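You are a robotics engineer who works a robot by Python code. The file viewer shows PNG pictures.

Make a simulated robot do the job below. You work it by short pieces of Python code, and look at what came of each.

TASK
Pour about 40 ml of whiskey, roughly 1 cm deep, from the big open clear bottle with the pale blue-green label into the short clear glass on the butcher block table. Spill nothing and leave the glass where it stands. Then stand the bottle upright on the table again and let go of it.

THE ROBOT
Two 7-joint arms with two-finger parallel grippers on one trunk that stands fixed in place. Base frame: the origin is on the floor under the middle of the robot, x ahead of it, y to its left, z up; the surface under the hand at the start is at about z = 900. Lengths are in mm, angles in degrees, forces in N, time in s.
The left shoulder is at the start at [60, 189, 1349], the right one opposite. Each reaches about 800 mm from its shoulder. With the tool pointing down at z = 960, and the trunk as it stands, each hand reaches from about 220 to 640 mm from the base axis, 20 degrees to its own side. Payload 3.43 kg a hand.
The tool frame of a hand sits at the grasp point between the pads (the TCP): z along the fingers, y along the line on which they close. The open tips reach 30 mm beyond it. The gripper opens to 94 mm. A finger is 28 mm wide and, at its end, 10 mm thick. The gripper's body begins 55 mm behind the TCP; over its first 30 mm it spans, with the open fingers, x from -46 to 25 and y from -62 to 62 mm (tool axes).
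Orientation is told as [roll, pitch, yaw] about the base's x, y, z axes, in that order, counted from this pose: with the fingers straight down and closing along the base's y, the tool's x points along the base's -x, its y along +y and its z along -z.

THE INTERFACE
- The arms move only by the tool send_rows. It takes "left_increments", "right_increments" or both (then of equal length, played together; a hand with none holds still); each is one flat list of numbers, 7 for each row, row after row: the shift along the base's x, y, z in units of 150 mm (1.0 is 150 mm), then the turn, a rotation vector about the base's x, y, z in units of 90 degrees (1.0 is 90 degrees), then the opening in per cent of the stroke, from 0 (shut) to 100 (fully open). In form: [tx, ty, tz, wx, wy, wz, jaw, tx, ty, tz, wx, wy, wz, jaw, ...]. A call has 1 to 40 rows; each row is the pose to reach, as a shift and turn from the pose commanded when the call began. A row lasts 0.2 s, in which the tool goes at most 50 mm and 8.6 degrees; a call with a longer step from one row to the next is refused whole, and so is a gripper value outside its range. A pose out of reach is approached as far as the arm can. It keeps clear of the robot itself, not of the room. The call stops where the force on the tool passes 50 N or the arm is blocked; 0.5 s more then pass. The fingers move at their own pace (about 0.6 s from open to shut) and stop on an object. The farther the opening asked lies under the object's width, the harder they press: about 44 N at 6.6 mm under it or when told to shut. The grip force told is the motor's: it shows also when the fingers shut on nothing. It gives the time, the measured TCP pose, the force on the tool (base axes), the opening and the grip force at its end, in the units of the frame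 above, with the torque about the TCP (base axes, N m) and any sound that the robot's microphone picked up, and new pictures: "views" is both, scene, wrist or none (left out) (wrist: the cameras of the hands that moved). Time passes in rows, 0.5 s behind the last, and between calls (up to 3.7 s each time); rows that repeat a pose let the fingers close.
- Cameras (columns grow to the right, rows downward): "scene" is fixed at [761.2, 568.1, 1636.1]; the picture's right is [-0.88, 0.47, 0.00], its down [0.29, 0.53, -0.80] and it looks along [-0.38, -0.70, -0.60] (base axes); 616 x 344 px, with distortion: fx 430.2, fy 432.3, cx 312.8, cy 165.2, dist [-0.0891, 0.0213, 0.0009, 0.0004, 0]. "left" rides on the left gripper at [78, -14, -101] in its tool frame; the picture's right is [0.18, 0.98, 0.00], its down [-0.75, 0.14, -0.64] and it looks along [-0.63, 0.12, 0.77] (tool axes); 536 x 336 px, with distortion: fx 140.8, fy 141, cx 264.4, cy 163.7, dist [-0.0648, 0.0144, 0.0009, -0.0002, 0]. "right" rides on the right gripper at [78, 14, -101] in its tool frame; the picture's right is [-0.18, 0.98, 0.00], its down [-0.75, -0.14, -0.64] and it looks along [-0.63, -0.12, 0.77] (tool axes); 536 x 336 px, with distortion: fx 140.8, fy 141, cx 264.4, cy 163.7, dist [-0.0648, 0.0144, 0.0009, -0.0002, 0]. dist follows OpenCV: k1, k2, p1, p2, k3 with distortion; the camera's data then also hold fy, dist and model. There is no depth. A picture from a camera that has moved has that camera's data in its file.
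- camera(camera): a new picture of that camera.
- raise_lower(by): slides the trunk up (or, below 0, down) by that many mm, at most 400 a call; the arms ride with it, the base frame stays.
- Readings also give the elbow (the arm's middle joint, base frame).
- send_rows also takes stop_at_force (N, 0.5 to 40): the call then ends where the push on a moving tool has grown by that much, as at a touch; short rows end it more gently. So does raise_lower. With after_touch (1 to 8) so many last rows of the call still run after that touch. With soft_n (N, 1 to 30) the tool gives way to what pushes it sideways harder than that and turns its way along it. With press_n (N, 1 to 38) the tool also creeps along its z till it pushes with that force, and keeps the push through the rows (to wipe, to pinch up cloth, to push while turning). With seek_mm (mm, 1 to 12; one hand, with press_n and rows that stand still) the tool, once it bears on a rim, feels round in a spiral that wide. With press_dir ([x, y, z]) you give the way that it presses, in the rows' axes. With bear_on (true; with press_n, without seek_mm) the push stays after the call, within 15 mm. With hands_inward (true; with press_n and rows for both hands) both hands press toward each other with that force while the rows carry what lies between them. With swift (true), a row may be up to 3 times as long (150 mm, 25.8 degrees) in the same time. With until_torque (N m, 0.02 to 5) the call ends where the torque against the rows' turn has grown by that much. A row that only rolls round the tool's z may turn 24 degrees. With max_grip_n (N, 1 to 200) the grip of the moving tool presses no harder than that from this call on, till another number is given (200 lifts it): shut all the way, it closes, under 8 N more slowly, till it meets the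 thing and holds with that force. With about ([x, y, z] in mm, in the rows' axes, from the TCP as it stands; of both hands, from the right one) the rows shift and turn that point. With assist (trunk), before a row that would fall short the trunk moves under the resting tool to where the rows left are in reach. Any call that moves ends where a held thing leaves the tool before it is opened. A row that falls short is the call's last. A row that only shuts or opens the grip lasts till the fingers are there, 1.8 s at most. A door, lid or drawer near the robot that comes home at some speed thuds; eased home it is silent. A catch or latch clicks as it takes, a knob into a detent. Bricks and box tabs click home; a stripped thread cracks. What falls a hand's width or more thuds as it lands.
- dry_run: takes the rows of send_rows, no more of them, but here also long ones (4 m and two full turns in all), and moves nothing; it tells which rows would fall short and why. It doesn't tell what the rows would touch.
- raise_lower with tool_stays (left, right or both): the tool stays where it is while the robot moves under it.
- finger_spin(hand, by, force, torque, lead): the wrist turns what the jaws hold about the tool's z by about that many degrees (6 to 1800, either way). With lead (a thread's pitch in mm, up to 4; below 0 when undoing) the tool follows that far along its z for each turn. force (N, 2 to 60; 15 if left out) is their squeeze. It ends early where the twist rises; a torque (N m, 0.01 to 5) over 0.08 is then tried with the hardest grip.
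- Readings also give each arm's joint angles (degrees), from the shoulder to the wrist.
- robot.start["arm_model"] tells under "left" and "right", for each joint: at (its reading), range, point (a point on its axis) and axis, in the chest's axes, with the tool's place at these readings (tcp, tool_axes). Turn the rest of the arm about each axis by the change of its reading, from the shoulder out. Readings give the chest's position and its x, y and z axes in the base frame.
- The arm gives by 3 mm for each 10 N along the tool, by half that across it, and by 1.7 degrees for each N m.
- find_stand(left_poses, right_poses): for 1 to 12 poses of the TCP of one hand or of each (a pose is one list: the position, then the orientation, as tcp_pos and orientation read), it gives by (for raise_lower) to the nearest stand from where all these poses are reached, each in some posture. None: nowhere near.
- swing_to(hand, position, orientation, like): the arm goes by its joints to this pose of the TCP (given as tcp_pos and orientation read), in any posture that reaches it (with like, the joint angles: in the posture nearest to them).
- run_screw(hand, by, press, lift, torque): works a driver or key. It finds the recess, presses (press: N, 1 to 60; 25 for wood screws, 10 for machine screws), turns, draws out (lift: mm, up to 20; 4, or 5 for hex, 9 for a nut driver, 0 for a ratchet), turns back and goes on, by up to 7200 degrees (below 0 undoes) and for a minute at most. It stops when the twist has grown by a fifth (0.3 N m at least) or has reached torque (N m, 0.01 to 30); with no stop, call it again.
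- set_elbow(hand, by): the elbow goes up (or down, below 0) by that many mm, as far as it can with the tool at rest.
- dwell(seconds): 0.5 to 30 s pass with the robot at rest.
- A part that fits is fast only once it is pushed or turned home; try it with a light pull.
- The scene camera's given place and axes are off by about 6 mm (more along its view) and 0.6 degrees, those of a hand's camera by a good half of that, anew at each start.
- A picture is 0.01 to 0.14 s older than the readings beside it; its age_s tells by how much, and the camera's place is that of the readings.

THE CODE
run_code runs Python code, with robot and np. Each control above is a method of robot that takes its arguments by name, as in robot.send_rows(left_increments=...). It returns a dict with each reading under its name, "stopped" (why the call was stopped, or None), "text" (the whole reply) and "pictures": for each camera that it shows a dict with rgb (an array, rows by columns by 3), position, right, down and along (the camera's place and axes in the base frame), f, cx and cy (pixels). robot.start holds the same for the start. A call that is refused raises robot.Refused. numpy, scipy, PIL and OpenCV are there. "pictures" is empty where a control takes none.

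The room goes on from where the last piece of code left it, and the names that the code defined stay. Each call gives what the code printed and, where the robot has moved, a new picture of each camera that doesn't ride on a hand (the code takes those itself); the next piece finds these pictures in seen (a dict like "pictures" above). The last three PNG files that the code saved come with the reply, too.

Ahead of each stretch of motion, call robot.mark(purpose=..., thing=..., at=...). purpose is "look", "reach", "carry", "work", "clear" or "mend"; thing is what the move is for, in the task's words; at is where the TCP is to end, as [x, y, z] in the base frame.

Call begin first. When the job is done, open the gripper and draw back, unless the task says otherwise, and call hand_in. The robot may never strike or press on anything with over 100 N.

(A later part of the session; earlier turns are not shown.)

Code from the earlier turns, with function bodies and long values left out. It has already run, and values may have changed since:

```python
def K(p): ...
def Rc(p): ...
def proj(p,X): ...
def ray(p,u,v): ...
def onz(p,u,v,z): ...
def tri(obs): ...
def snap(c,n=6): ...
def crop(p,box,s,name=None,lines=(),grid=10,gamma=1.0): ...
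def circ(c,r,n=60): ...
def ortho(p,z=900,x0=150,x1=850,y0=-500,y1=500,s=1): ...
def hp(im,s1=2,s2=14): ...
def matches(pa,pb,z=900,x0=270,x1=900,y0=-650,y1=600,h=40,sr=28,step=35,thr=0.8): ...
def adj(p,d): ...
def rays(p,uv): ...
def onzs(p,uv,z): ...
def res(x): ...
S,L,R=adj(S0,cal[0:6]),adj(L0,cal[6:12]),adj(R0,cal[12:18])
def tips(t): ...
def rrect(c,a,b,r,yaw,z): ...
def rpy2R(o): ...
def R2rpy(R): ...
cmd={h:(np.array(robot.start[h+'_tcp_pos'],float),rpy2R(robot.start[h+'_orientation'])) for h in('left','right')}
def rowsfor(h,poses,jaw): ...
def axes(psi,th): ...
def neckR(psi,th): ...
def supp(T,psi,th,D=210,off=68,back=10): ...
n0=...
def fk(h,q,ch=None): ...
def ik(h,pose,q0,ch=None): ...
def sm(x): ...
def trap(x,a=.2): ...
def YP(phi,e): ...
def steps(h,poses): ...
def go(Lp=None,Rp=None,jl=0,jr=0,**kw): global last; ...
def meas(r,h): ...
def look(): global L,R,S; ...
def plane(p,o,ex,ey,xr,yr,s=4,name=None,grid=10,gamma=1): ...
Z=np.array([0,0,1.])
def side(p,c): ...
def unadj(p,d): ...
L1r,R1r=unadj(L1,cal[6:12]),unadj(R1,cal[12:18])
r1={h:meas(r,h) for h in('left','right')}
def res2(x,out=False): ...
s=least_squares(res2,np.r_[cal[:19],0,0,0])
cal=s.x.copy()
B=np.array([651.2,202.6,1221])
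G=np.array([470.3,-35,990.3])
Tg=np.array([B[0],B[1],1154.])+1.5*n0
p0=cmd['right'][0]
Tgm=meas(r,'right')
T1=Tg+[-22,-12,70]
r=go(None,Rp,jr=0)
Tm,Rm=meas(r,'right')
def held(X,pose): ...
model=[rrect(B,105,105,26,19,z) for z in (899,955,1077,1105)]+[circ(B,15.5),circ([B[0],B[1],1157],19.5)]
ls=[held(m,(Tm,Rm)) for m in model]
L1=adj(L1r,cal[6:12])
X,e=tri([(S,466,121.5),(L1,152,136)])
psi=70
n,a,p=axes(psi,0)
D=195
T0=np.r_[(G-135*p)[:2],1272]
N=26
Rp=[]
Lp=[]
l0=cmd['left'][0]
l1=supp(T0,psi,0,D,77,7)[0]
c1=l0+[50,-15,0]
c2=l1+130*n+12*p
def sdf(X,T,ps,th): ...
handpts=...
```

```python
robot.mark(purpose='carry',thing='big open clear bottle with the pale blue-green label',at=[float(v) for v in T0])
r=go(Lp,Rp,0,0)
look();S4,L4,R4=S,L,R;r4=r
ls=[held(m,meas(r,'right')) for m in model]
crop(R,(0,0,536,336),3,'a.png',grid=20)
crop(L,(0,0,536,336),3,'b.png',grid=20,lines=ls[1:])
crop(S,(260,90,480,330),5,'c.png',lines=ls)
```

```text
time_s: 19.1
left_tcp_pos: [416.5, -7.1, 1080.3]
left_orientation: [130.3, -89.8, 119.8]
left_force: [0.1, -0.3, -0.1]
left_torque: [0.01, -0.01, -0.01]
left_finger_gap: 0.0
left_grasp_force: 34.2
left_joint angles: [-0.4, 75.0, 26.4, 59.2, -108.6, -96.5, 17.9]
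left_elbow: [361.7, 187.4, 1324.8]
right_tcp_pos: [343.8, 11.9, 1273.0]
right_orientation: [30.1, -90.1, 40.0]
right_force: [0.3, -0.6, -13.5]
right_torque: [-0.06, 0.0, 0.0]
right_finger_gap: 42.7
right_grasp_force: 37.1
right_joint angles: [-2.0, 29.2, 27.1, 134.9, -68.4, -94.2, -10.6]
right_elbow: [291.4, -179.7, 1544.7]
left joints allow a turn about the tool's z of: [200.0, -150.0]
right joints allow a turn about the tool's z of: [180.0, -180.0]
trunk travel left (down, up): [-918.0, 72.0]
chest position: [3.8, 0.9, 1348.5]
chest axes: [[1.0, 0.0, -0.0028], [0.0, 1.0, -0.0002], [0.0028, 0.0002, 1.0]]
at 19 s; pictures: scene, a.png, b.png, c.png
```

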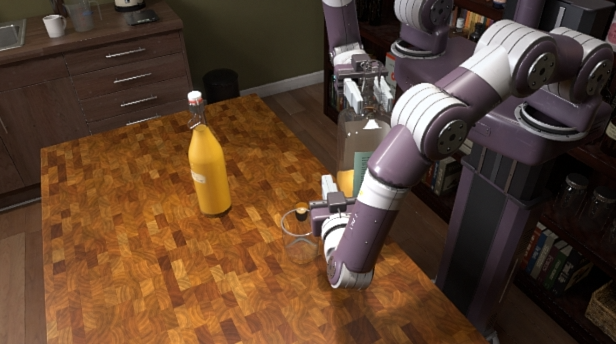

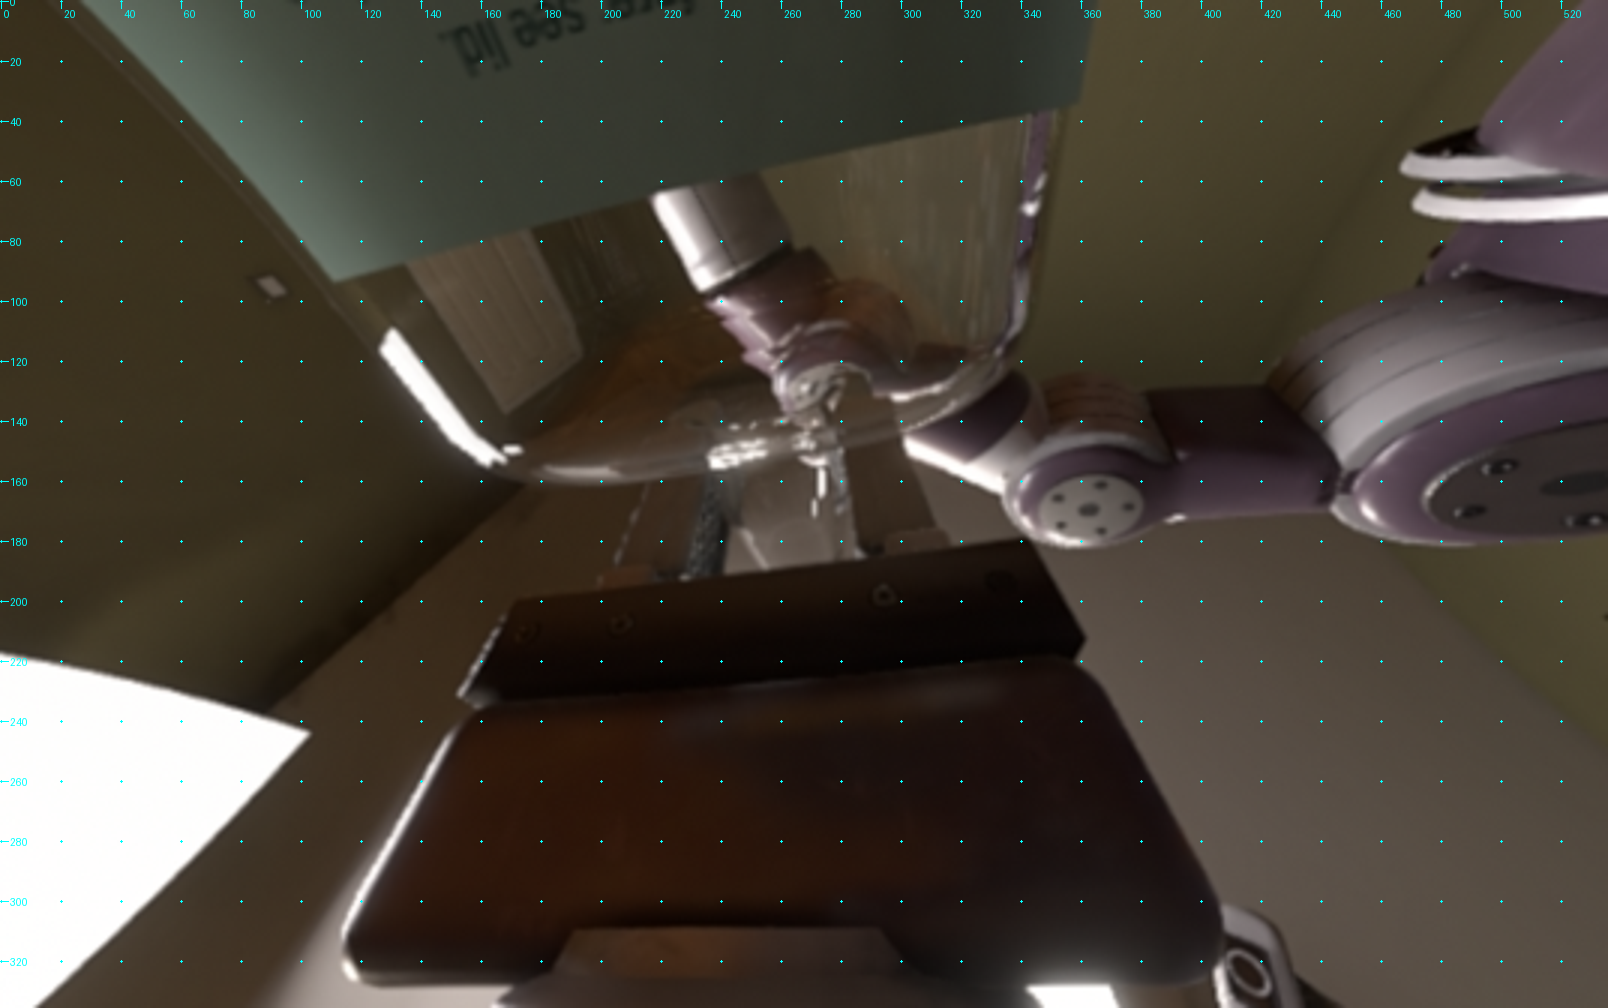

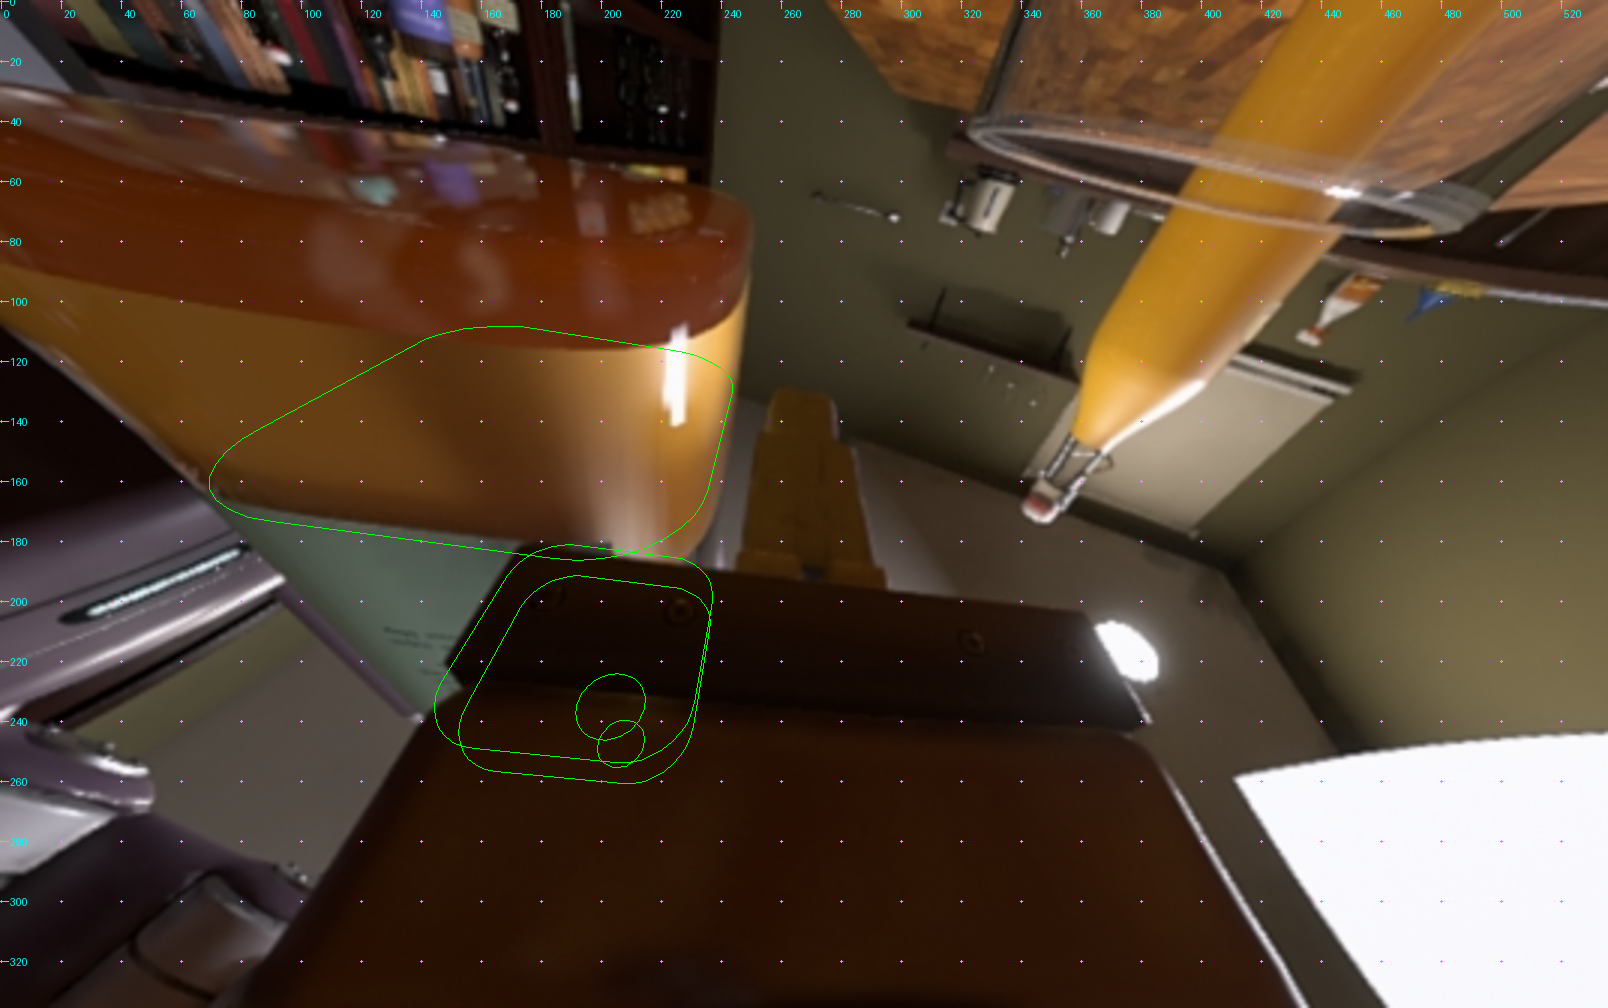

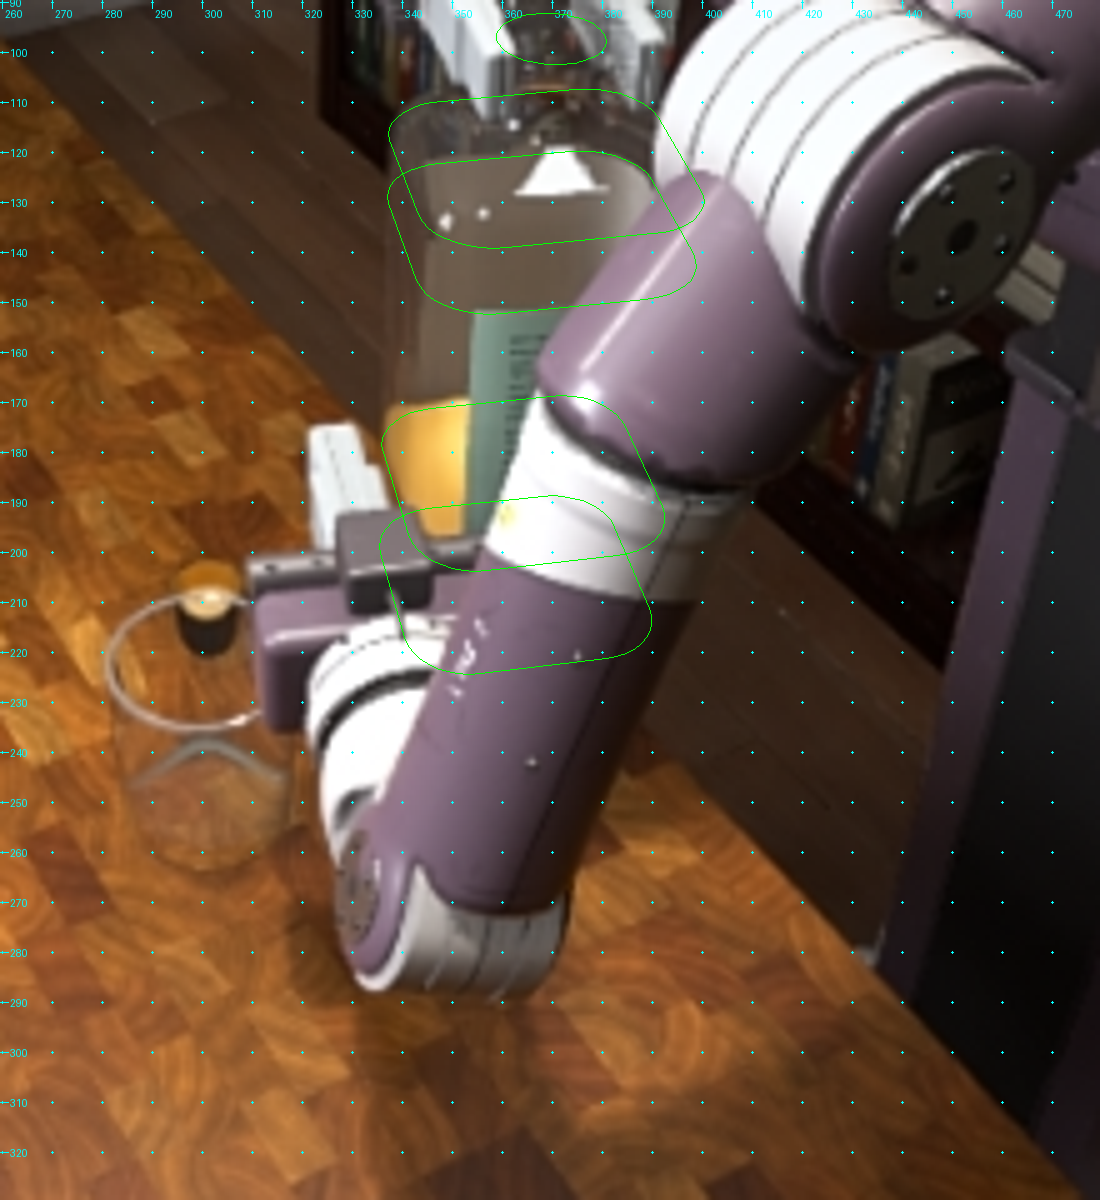

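```python
def Tpath(th):
    u=sm(th/88);t=np.radians(th)
    zs=1077-87*u;d=135-(135-76)*sm(th/80)
    return np.r_[(G-d*p)[:2],zs+D*np.cos(t)+69*np.sin(t)]
def both(ths,offs,Tf=Tpath):
    offs=np.broadcast_to(offs,len(ths))
    return [supp(Tf(t),psi,t,D,o,7) for t,o in zip(ths,offs)],[(Tf(t),neckR(psi,t)) for t in ths]
tt=np.arange(1,15)/14
Lp,Rp=both(45*trap(tt,.3),77-8*sm(tt/.45))
print(steps('left',Lp),steps('right',Rp))
robot.mark(purpose='work',thing='pour whiskey from the bottle into the short clear glass',at=[float(v) for v in Rp[-1][0]])
r=go(Lp,Rp,0,0)
look();S5,L5,R5=S,L,R
ls=[held(m,meas(r,'right')) for m in model]
print(cmd['left'][0],cmd['right'][0])
crop(R,(0,0,536,336),3,'a.png',grid=20)
crop(L,(0,0,536,336),3,'b.png',grid=20,lines=ls[1:])
crop(S,(260,90,480,330),5,'c.png',lines=ls)
```

```text
(np.float64(15.702621945525483), np.float64(4.591836734693883)) (np.float64(11.641434255347374), np.float64(4.591836734693883))
time_s: 22.2
left_tcp_pos: [295.2, 37.8, 1032.3]
left_orientation: [-90.1, -45.2, -19.7]
left_force: [4.6, -0.1, -5.6]
left_torque: [-0.02, -0.09, -0.09]
left_finger_gap: 0.0
left_grasp_force: 34.5
left_joint angles: [7.7, 74.3, 35.1, 75.1, -117.4, -87.9, 40.6]
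left_elbow: [348.6, 227.2, 1305.2]
right_tcp_pos: [375.2, -0.2, 1220.5]
right_orientation: [89.9, -45.3, -19.6]
right_force: [-4.7, 0.4, -8.4]
right_torque: [-0.09, -0.15, 0.11]
right_finger_gap: 42.7
right_grasp_force: 36.9
right_joint angles: [1.2, 44.1, 23.0, 126.0, -71.9, -94.2, 32.1]
right_elbow: [330.1, -191.1, 1491.1]
left joints allow a turn about the tool's z of: [220.0, -130.0]
right joints allow a turn about the tool's z of: [140.0, -230.0]
trunk travel left (down, up): [-918.0, 72.0]
chest position: [3.4, 0.9, 1348.5]
chest axes: [[1.0, 0.0, -0.0026], [0.0, 1.0, -0.0002], [0.0026, 0.0002, 1.0]]
[ 295.     36.25 1032.02] [ 376.33   -0.8  1218.69]
at 22 s; pictures: scene, a.png, b.png, c.png
```

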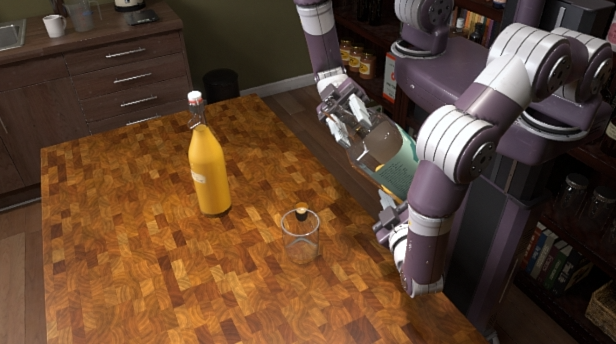

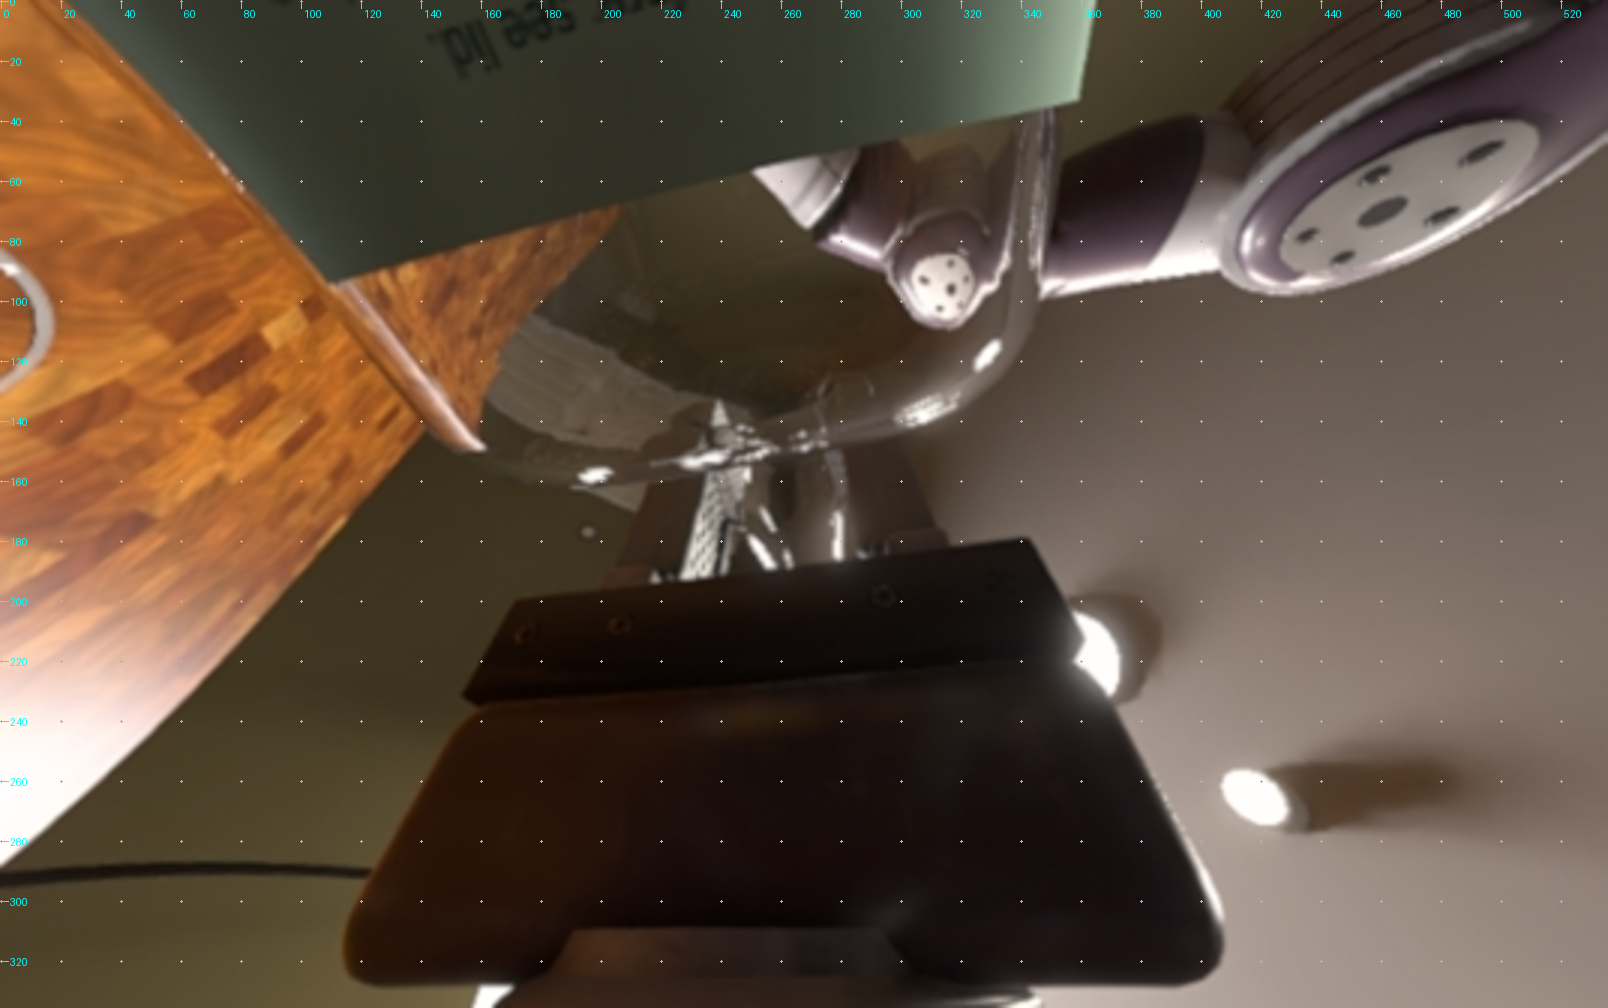

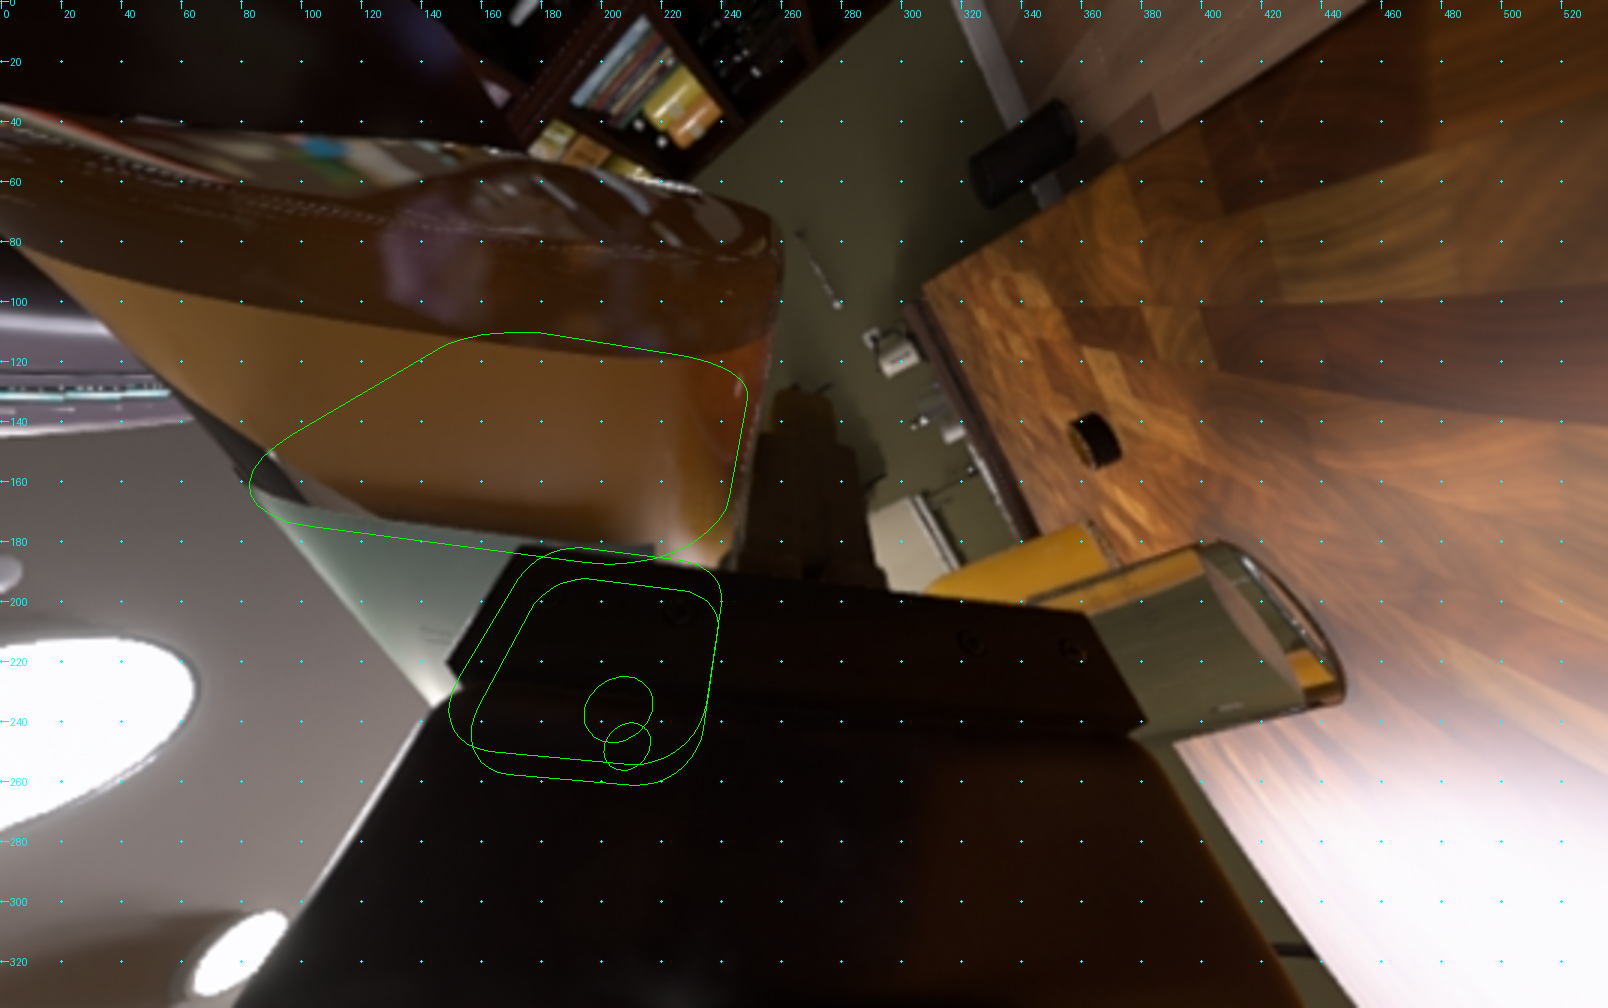

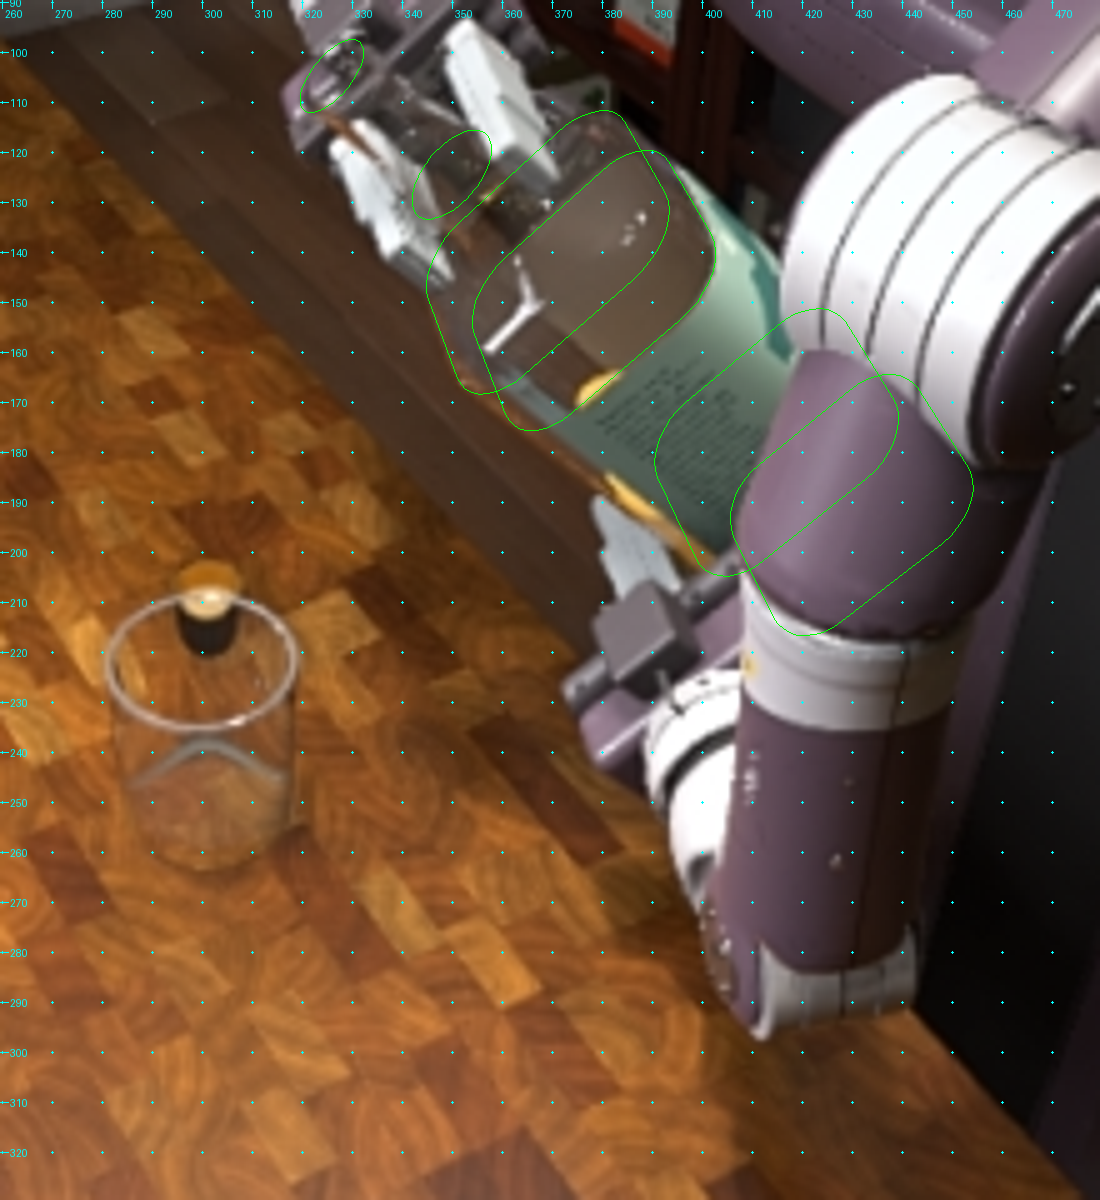

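```python
tt=np.arange(1,21)/20
ths=45+40*sm(1-(1-tt)**1.2)
Lp,Rp=both(ths,69-1*tt)
print(steps('left',Lp),steps('right',Rp))
robot.mark(purpose='work',thing='pour whiskey from the bottle into the short clear glass',at=[float(v) for v in Rp[-1][0]])
r=go(Lp,Rp,0,0)
look();S6,L6,R6=S,L,R
ls=[held(m,meas(r,'right')) for m in model]
print(cmd['left'][0],cmd['right'][0])
gl=[circ(G,40),circ([G[0],G[1],899],38)]
crop(R,(0,0,536,336),3,'a.png',grid=20,lines=gl)
crop(L,(0,0,536,336),3,'b.png',grid=20)
crop(S,(260,140,460,300),6,'c.png',lines=ls[2:5])
```

```text
(np.float64(7.348847942531277), np.float64(3.216707220991897)) (np.float64(12.140959588590928), np.float64(3.216707220991897))
time_s: 26.3
left_tcp_pos: [223.5, 63.2, 992.2]
left_orientation: [-90.1, -5.3, -19.9]
left_force: [3.4, -2.3, -8.3]
left_torque: [-0.07, -0.02, -0.02]
left_finger_gap: 0.0
left_grasp_force: 33.9
left_joint angles: [16.0, 82.7, 35.5, 77.8, -124.8, -80.7, 71.4]
left_elbow: [331.3, 266.3, 1261.5]
right_tcp_pos: [396.8, -8.2, 1079.1]
right_orientation: [89.9, -5.2, -19.8]
right_force: [-3.6, 1.3, -5.4]
right_torque: [0.12, -0.16, -0.04]
right_finger_gap: 42.7
right_grasp_force: 36.8
right_joint angles: [2.6, 73.2, 20.5, 102.7, -73.4, -94.8, 68.9]
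right_elbow: [368.2, -202.4, 1351.9]
left joints allow a turn about the tool's z of: [250.0, -100.0]
right joints allow a turn about the tool's z of: [100.0, -250.0]
trunk travel left (down, up): [-918.0, 72.0]
chest position: [3.3, 1.1, 1348.5]
chest axes: [[1.0, 0.0, -0.0025], [0.0, 1.0, -0.0004], [0.0025, 0.0004, 1.0]]
[224.3   61.98 991.29] [ 398.88   -9.01 1076.03]
at 26 s; pictures: scene, a.png, b.png, c.png
```

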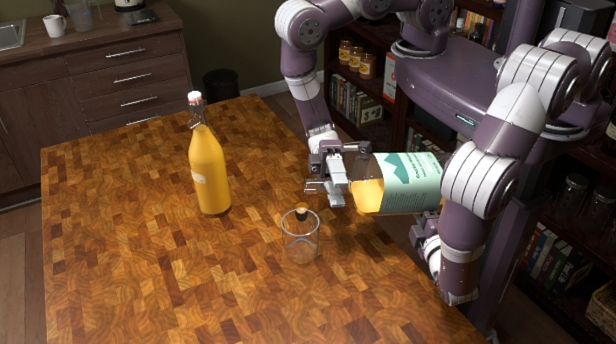

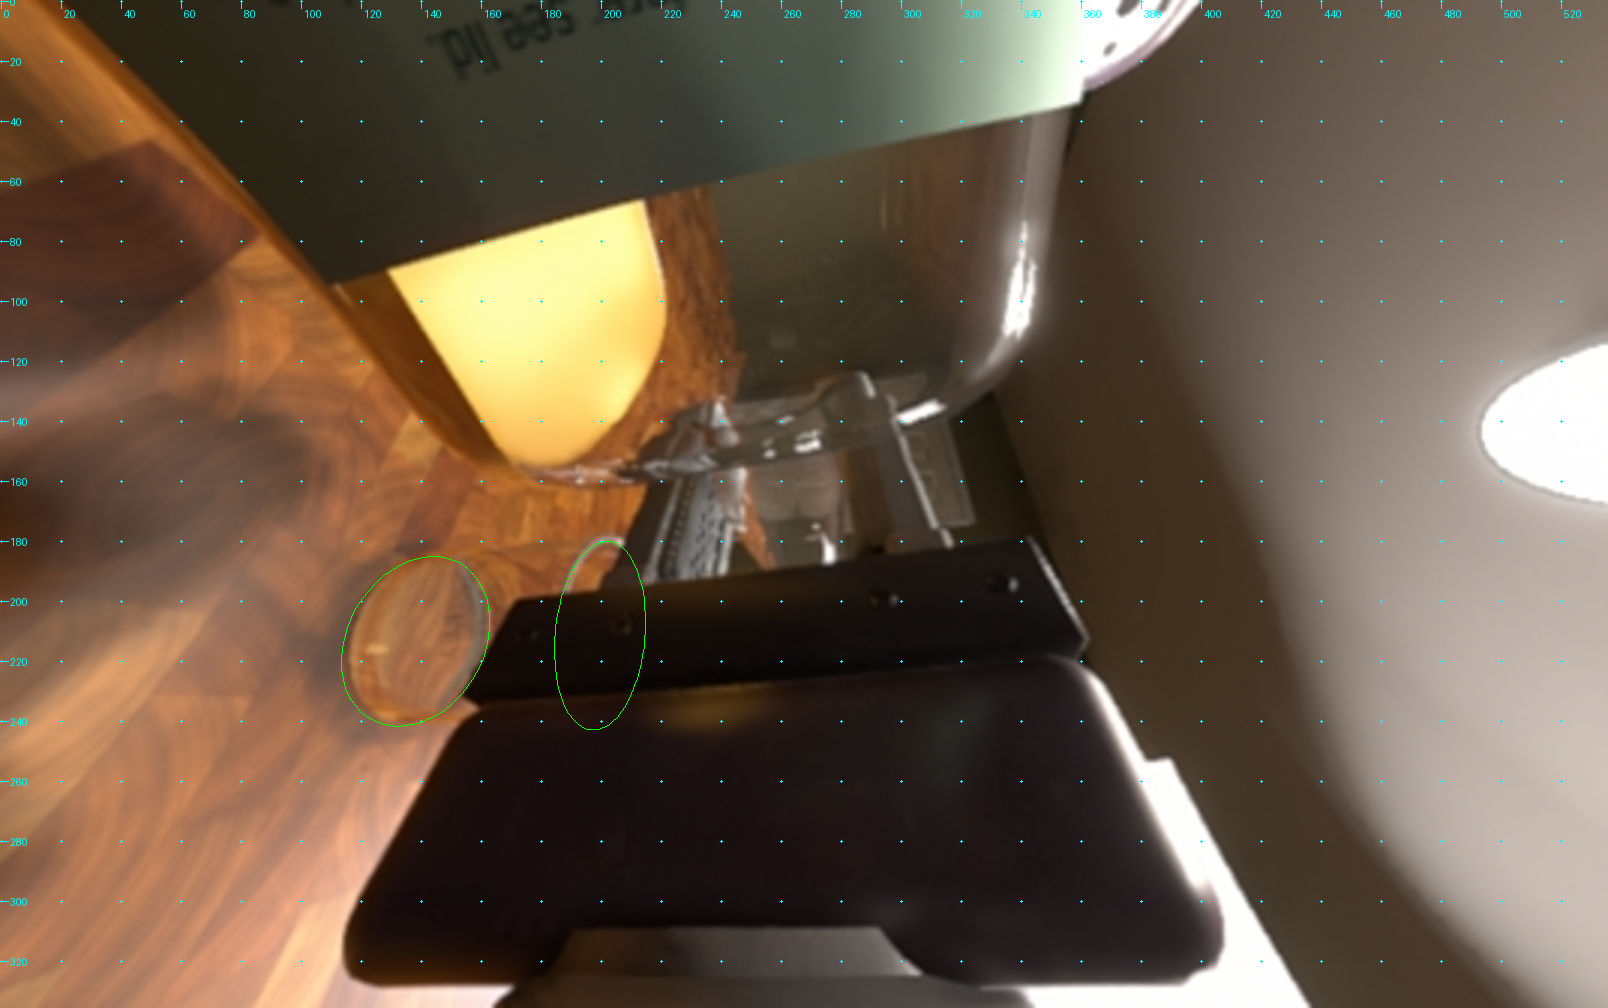

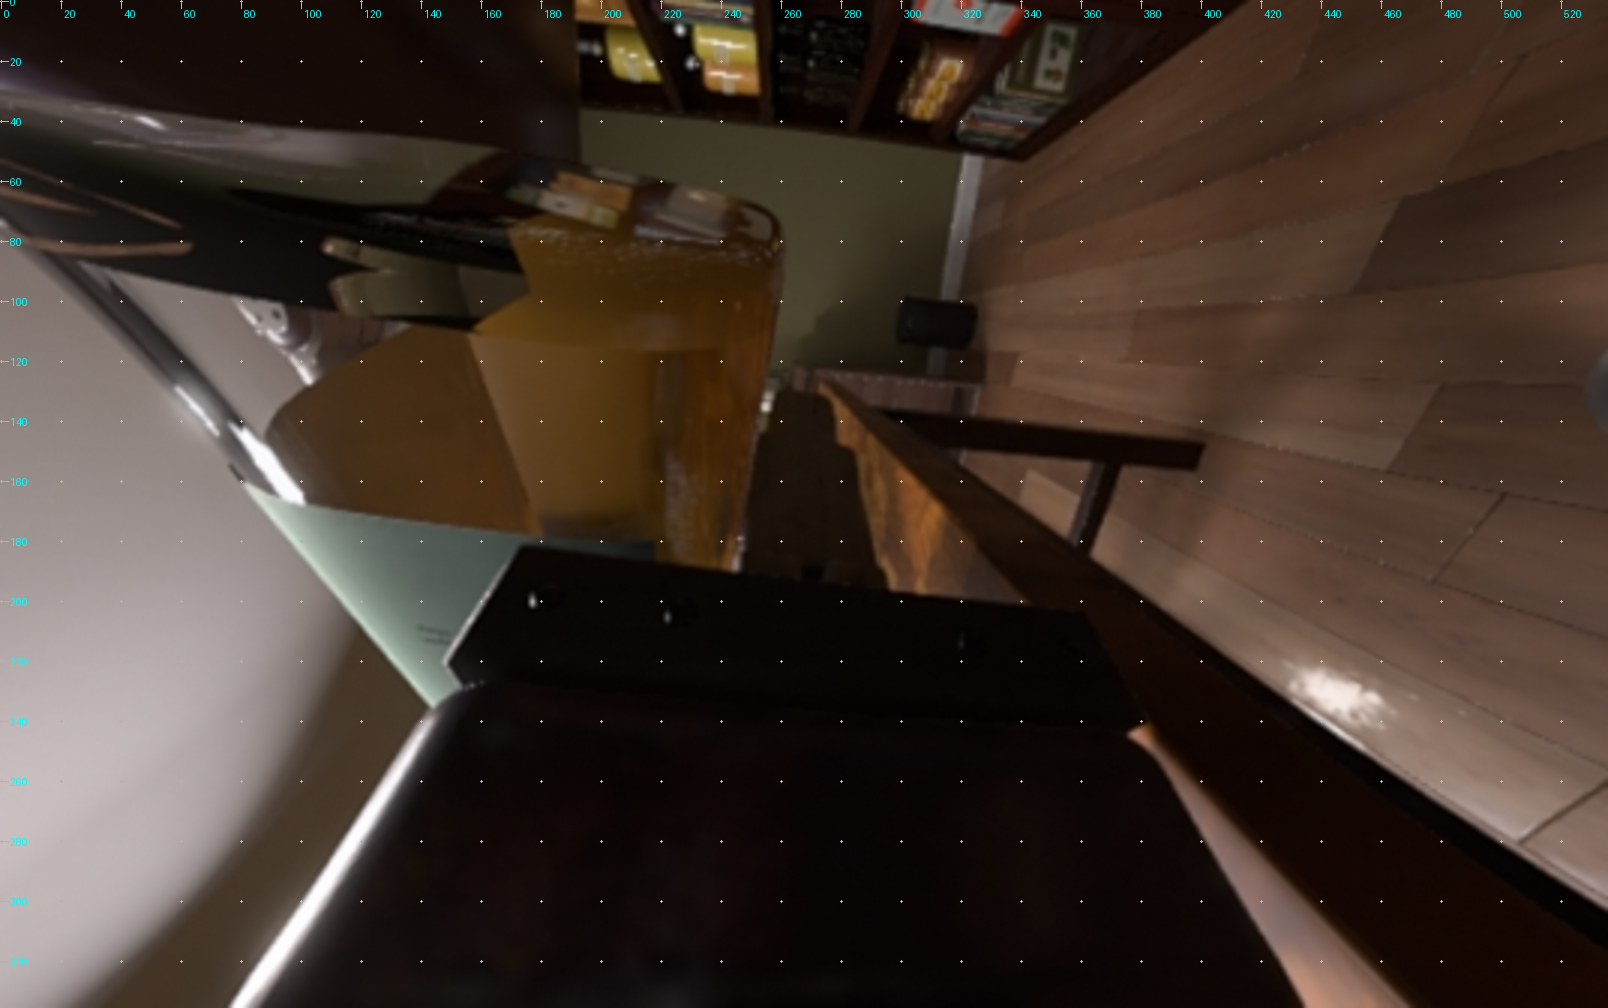

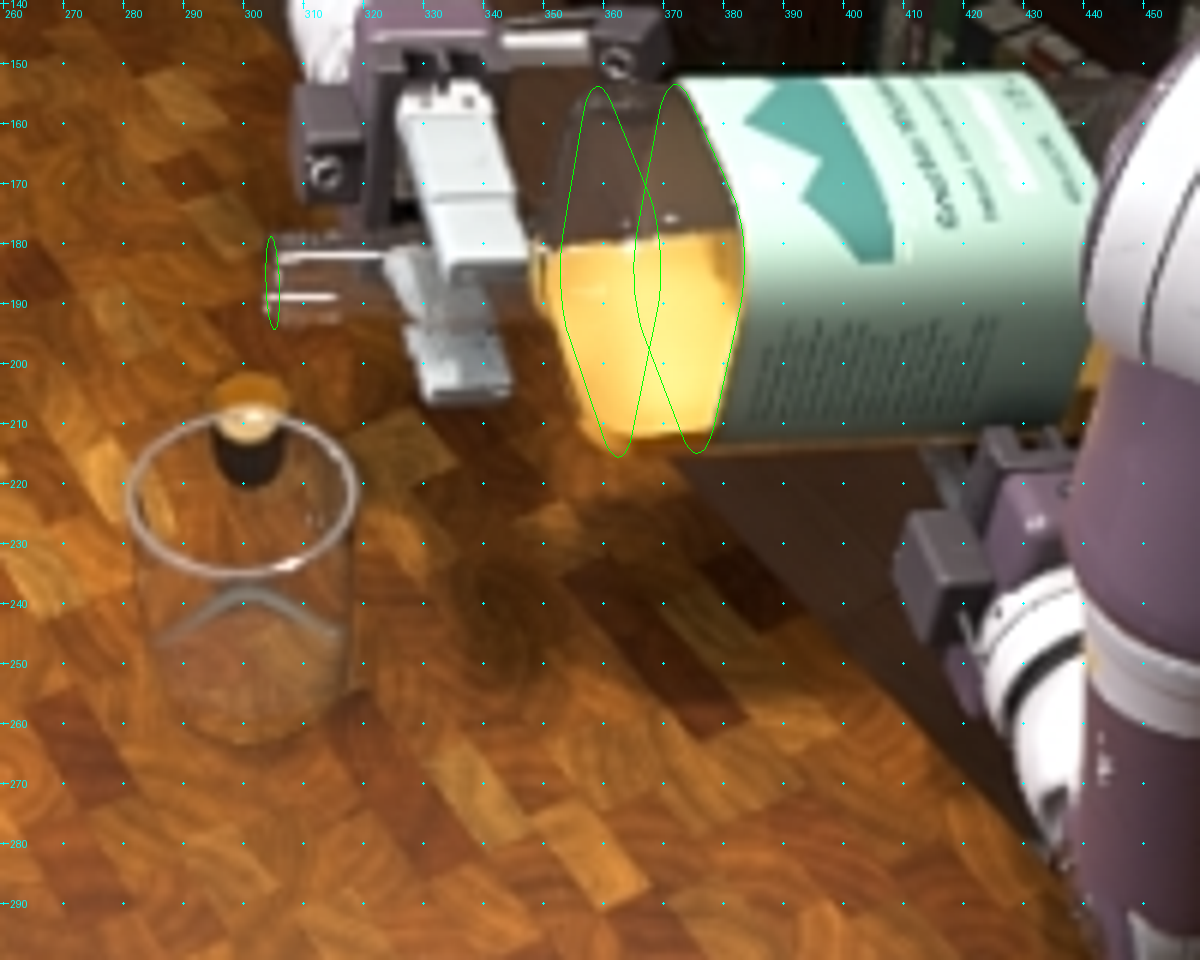

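```python
def onplane(p,u,v,o,nn):
    d=ray(p,u,v);return p['position']+d*((o-p['position'])@nn)/(d@nn)
Tm,Rm=meas(r,'right');Mo=held(B-[0,0,1],(Tm,Rm))[0];print('mouth',Mo,(Mo-G)@p,(Mo-G)@n)
for uv in[(129,90),(145,115),(162,142)]: print(onplane(R,*uv,Mo-49*n,n))
for uv in[(156,111),(178,177)]: print(onplane(L,*uv,Mo+49*n,n))
# voxel model of the inside: h from base, qq toward the low side
g=np.arange(-50,50.1,1.0);hh=np.arange(10.5,322,1.0)
Q,Nn=np.meshgrid(g,g)
vox=[]
for h in hh:
    w=np.interp(h,[10,16,200,208,214,220,224,229,240,258,290,322],[43,49,49,47,43,34,24,16,14,16,11,11]);rr=min(w,23)
    u=np.maximum(np.abs(Q)-(w-rr),0);v=np.maximum(np.abs(Nn)-(w-rr),0)
    vox.append((np.hypot(u,v)<=rr).sum(0))
vox=np.array(vox);H,QQ=np.meshgrid(hh,g,indexing='ij');print('capacity',vox.sum()/1000,'upright 58:',vox[hh<58].sum()/1000)
def vol(th,lev):
    t=np.radians(th);z=(H-322)*np.cos(t)-QQ*np.sin(t);return (vox*np.clip(lev-z+.5,0,1)).sum()/1000
for lev in(-48,-45,-42,-39):print(lev,vol(84.5,lev))
for th in range(88,102):
    t=np.radians(th);print(th,round(vol(th,-11*np.sin(t))),round(vol(th,max(-11*np.sin(t),-82*np.cos(t)-14*np.sin(t),-32*np.cos(t)-11*np.sin(t)))))
crop(R,(100,165,220,255),10,'a.png')
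```

```text
mouth [ 456.58  -31.47 1083.9 ] -14.102755547078733 -1.3799851906897123
[ 308.41  -29.69 1039.96]
[ 317.09  -32.85 1040.18]
[ 328.83  -37.12 1040.33]
[ 186.77  118.87 1043.83]
[ 223.51  105.5  1045.88]
capacity 1967.7 upright 58: 436.432
-48 373.0738362243837
-45 433.29913059988826
-42 494.31332767159466
-39 555.8960320579238
88 884 884
89 807 807
90 730 730
91 654 666
92 578 602
93 502 538
94 427 485
95 354 441
96 282 398
97 214 355
98 158 314
99 115 275
100 84 242
101 59 215
at 26 s; pictures: a.png
```

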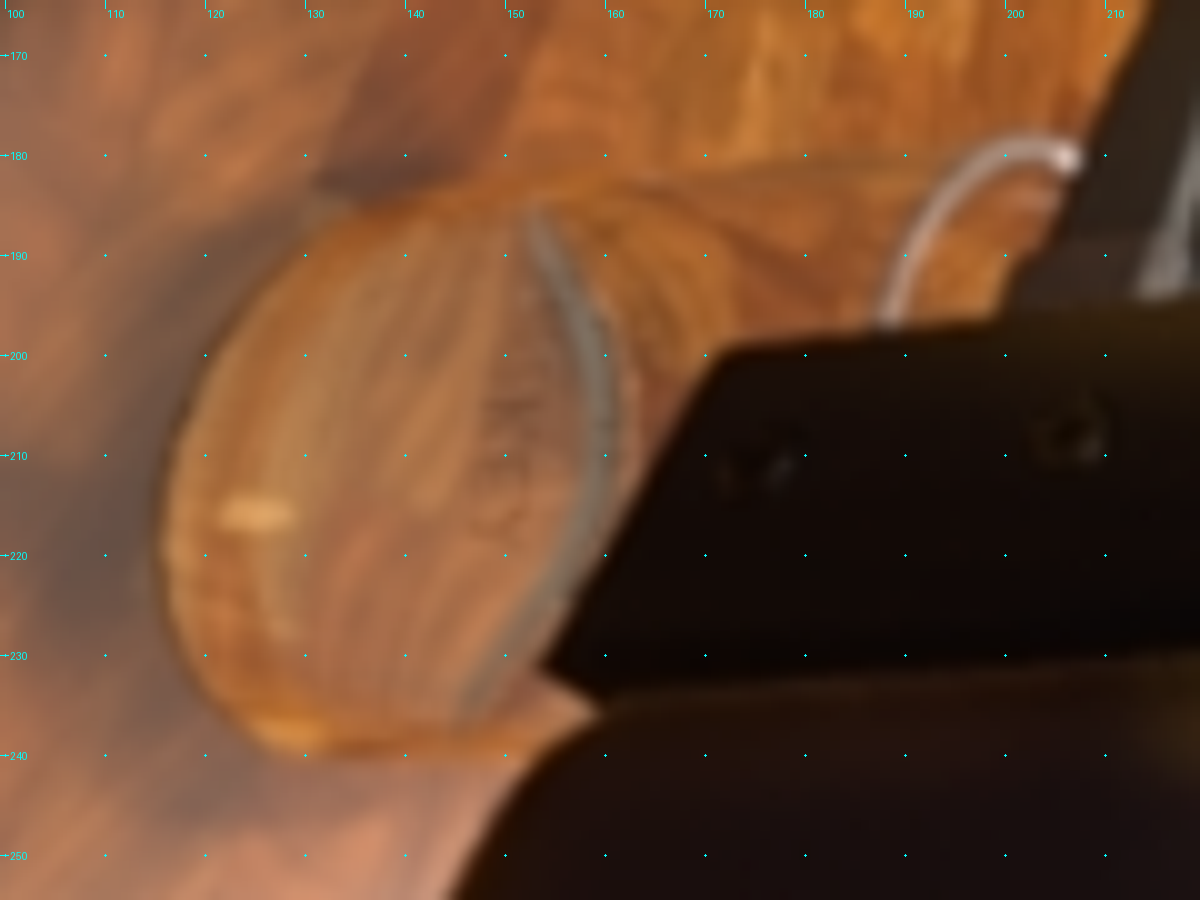

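```python
T85=cmd['right'][0].copy()
def Tp2(th):
    t=np.radians(th);u=np.clip((th-85)/6.5,0,1)
    zs=991.3-10.3*u;d=76-2*u
    if th>95: zs+=(th-95)*np.pi/180*(D+30)
    return np.r_[(G-d*p+u*n)[:2],zs+D*np.cos(t)+68*np.sin(t)]
TH=85.
def tilt(to,Nr):
    global TH
    ths=TH+(to-TH)*sm(np.arange(1,Nr+1)/Nr)
    Lp,Rp=both(ths,68,Tp2)
    robot.mark(purpose='work',thing='pour whiskey from the bottle into the short clear glass',at=[float(v) for v in Rp[-1][0]])
    r=go(Lp,Rp,0,0);TH=to;return r
hist=[]
def report(r):
    look();hist.append((TH,r,S,L,R))
    Tm,Rm=meas(r,'right');Mo=held(B-[0,0,1],(Tm,Rm))[0];print('mouth',Mo,(Mo-G)@p,(Mo-G)@n)
    dd=Tm-meas(r,'left')[0];print('tilt from hands',np.degrees(np.arctan2(dd@p,dd[2])+np.arcsin(67/np.hypot(dd@p,dd[2]))))
    crop(R,(90,50,310,260),5,'a.png')
    plane(R,np.r_[(Mo-49*n)[:2],0],p,Z,(-170,-60),(1000,1080),8,'b.png',grid=5)
    crop(S,(270,170,400,275),9,'c.png')
r=tilt(91.5,12);report(r)
```

```text
time_s: 29.2
left_tcp_pos: [216.5, 65.8, 981.5]
left_orientation: [-90.1, 1.3, -19.9]
left_force: [-0.3, -0.1, -9.6]
left_torque: [0.0, -0.06, -0.05]
left_finger_gap: 0.0
left_grasp_force: 34.3
left_joint angles: [17.2, 85.3, 34.6, 76.7, -125.9, -80.1, 77.7]
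left_elbow: [325.8, 271.6, 1251.2]
right_tcp_pos: [399.2, -10.6, 1045.5]
right_orientation: [90.3, 1.4, -19.9]
right_force: [-0.6, -0.1, -3.7]
right_torque: [0.05, -0.18, 0.04]
right_finger_gap: 42.7
right_grasp_force: 37.1
right_joint angles: [2.8, 80.0, 19.4, 96.4, -73.6, -94.9, 76.1]
right_elbow: [363.6, -202.9, 1316.6]
left joints allow a turn about the tool's z of: [260.0, -90.0]
right joints allow a turn about the tool's z of: [90.0, -260.0]
trunk travel left (down, up): [-918.0, 72.0]
chest position: [3.3, 1.0, 1348.5]
chest axes: [[1.0, 0.0, -0.0024], [0.0, 1.0, -0.0003], [0.0024, 0.0003, 1.0]]
mouth [ 459.06  -34.01 1042.89] -10.90231911940654 -2.9188916924401664
tilt from hands 90.87111819133327
at 29 s; pictures: scene, a.png, b.png, c.png
```

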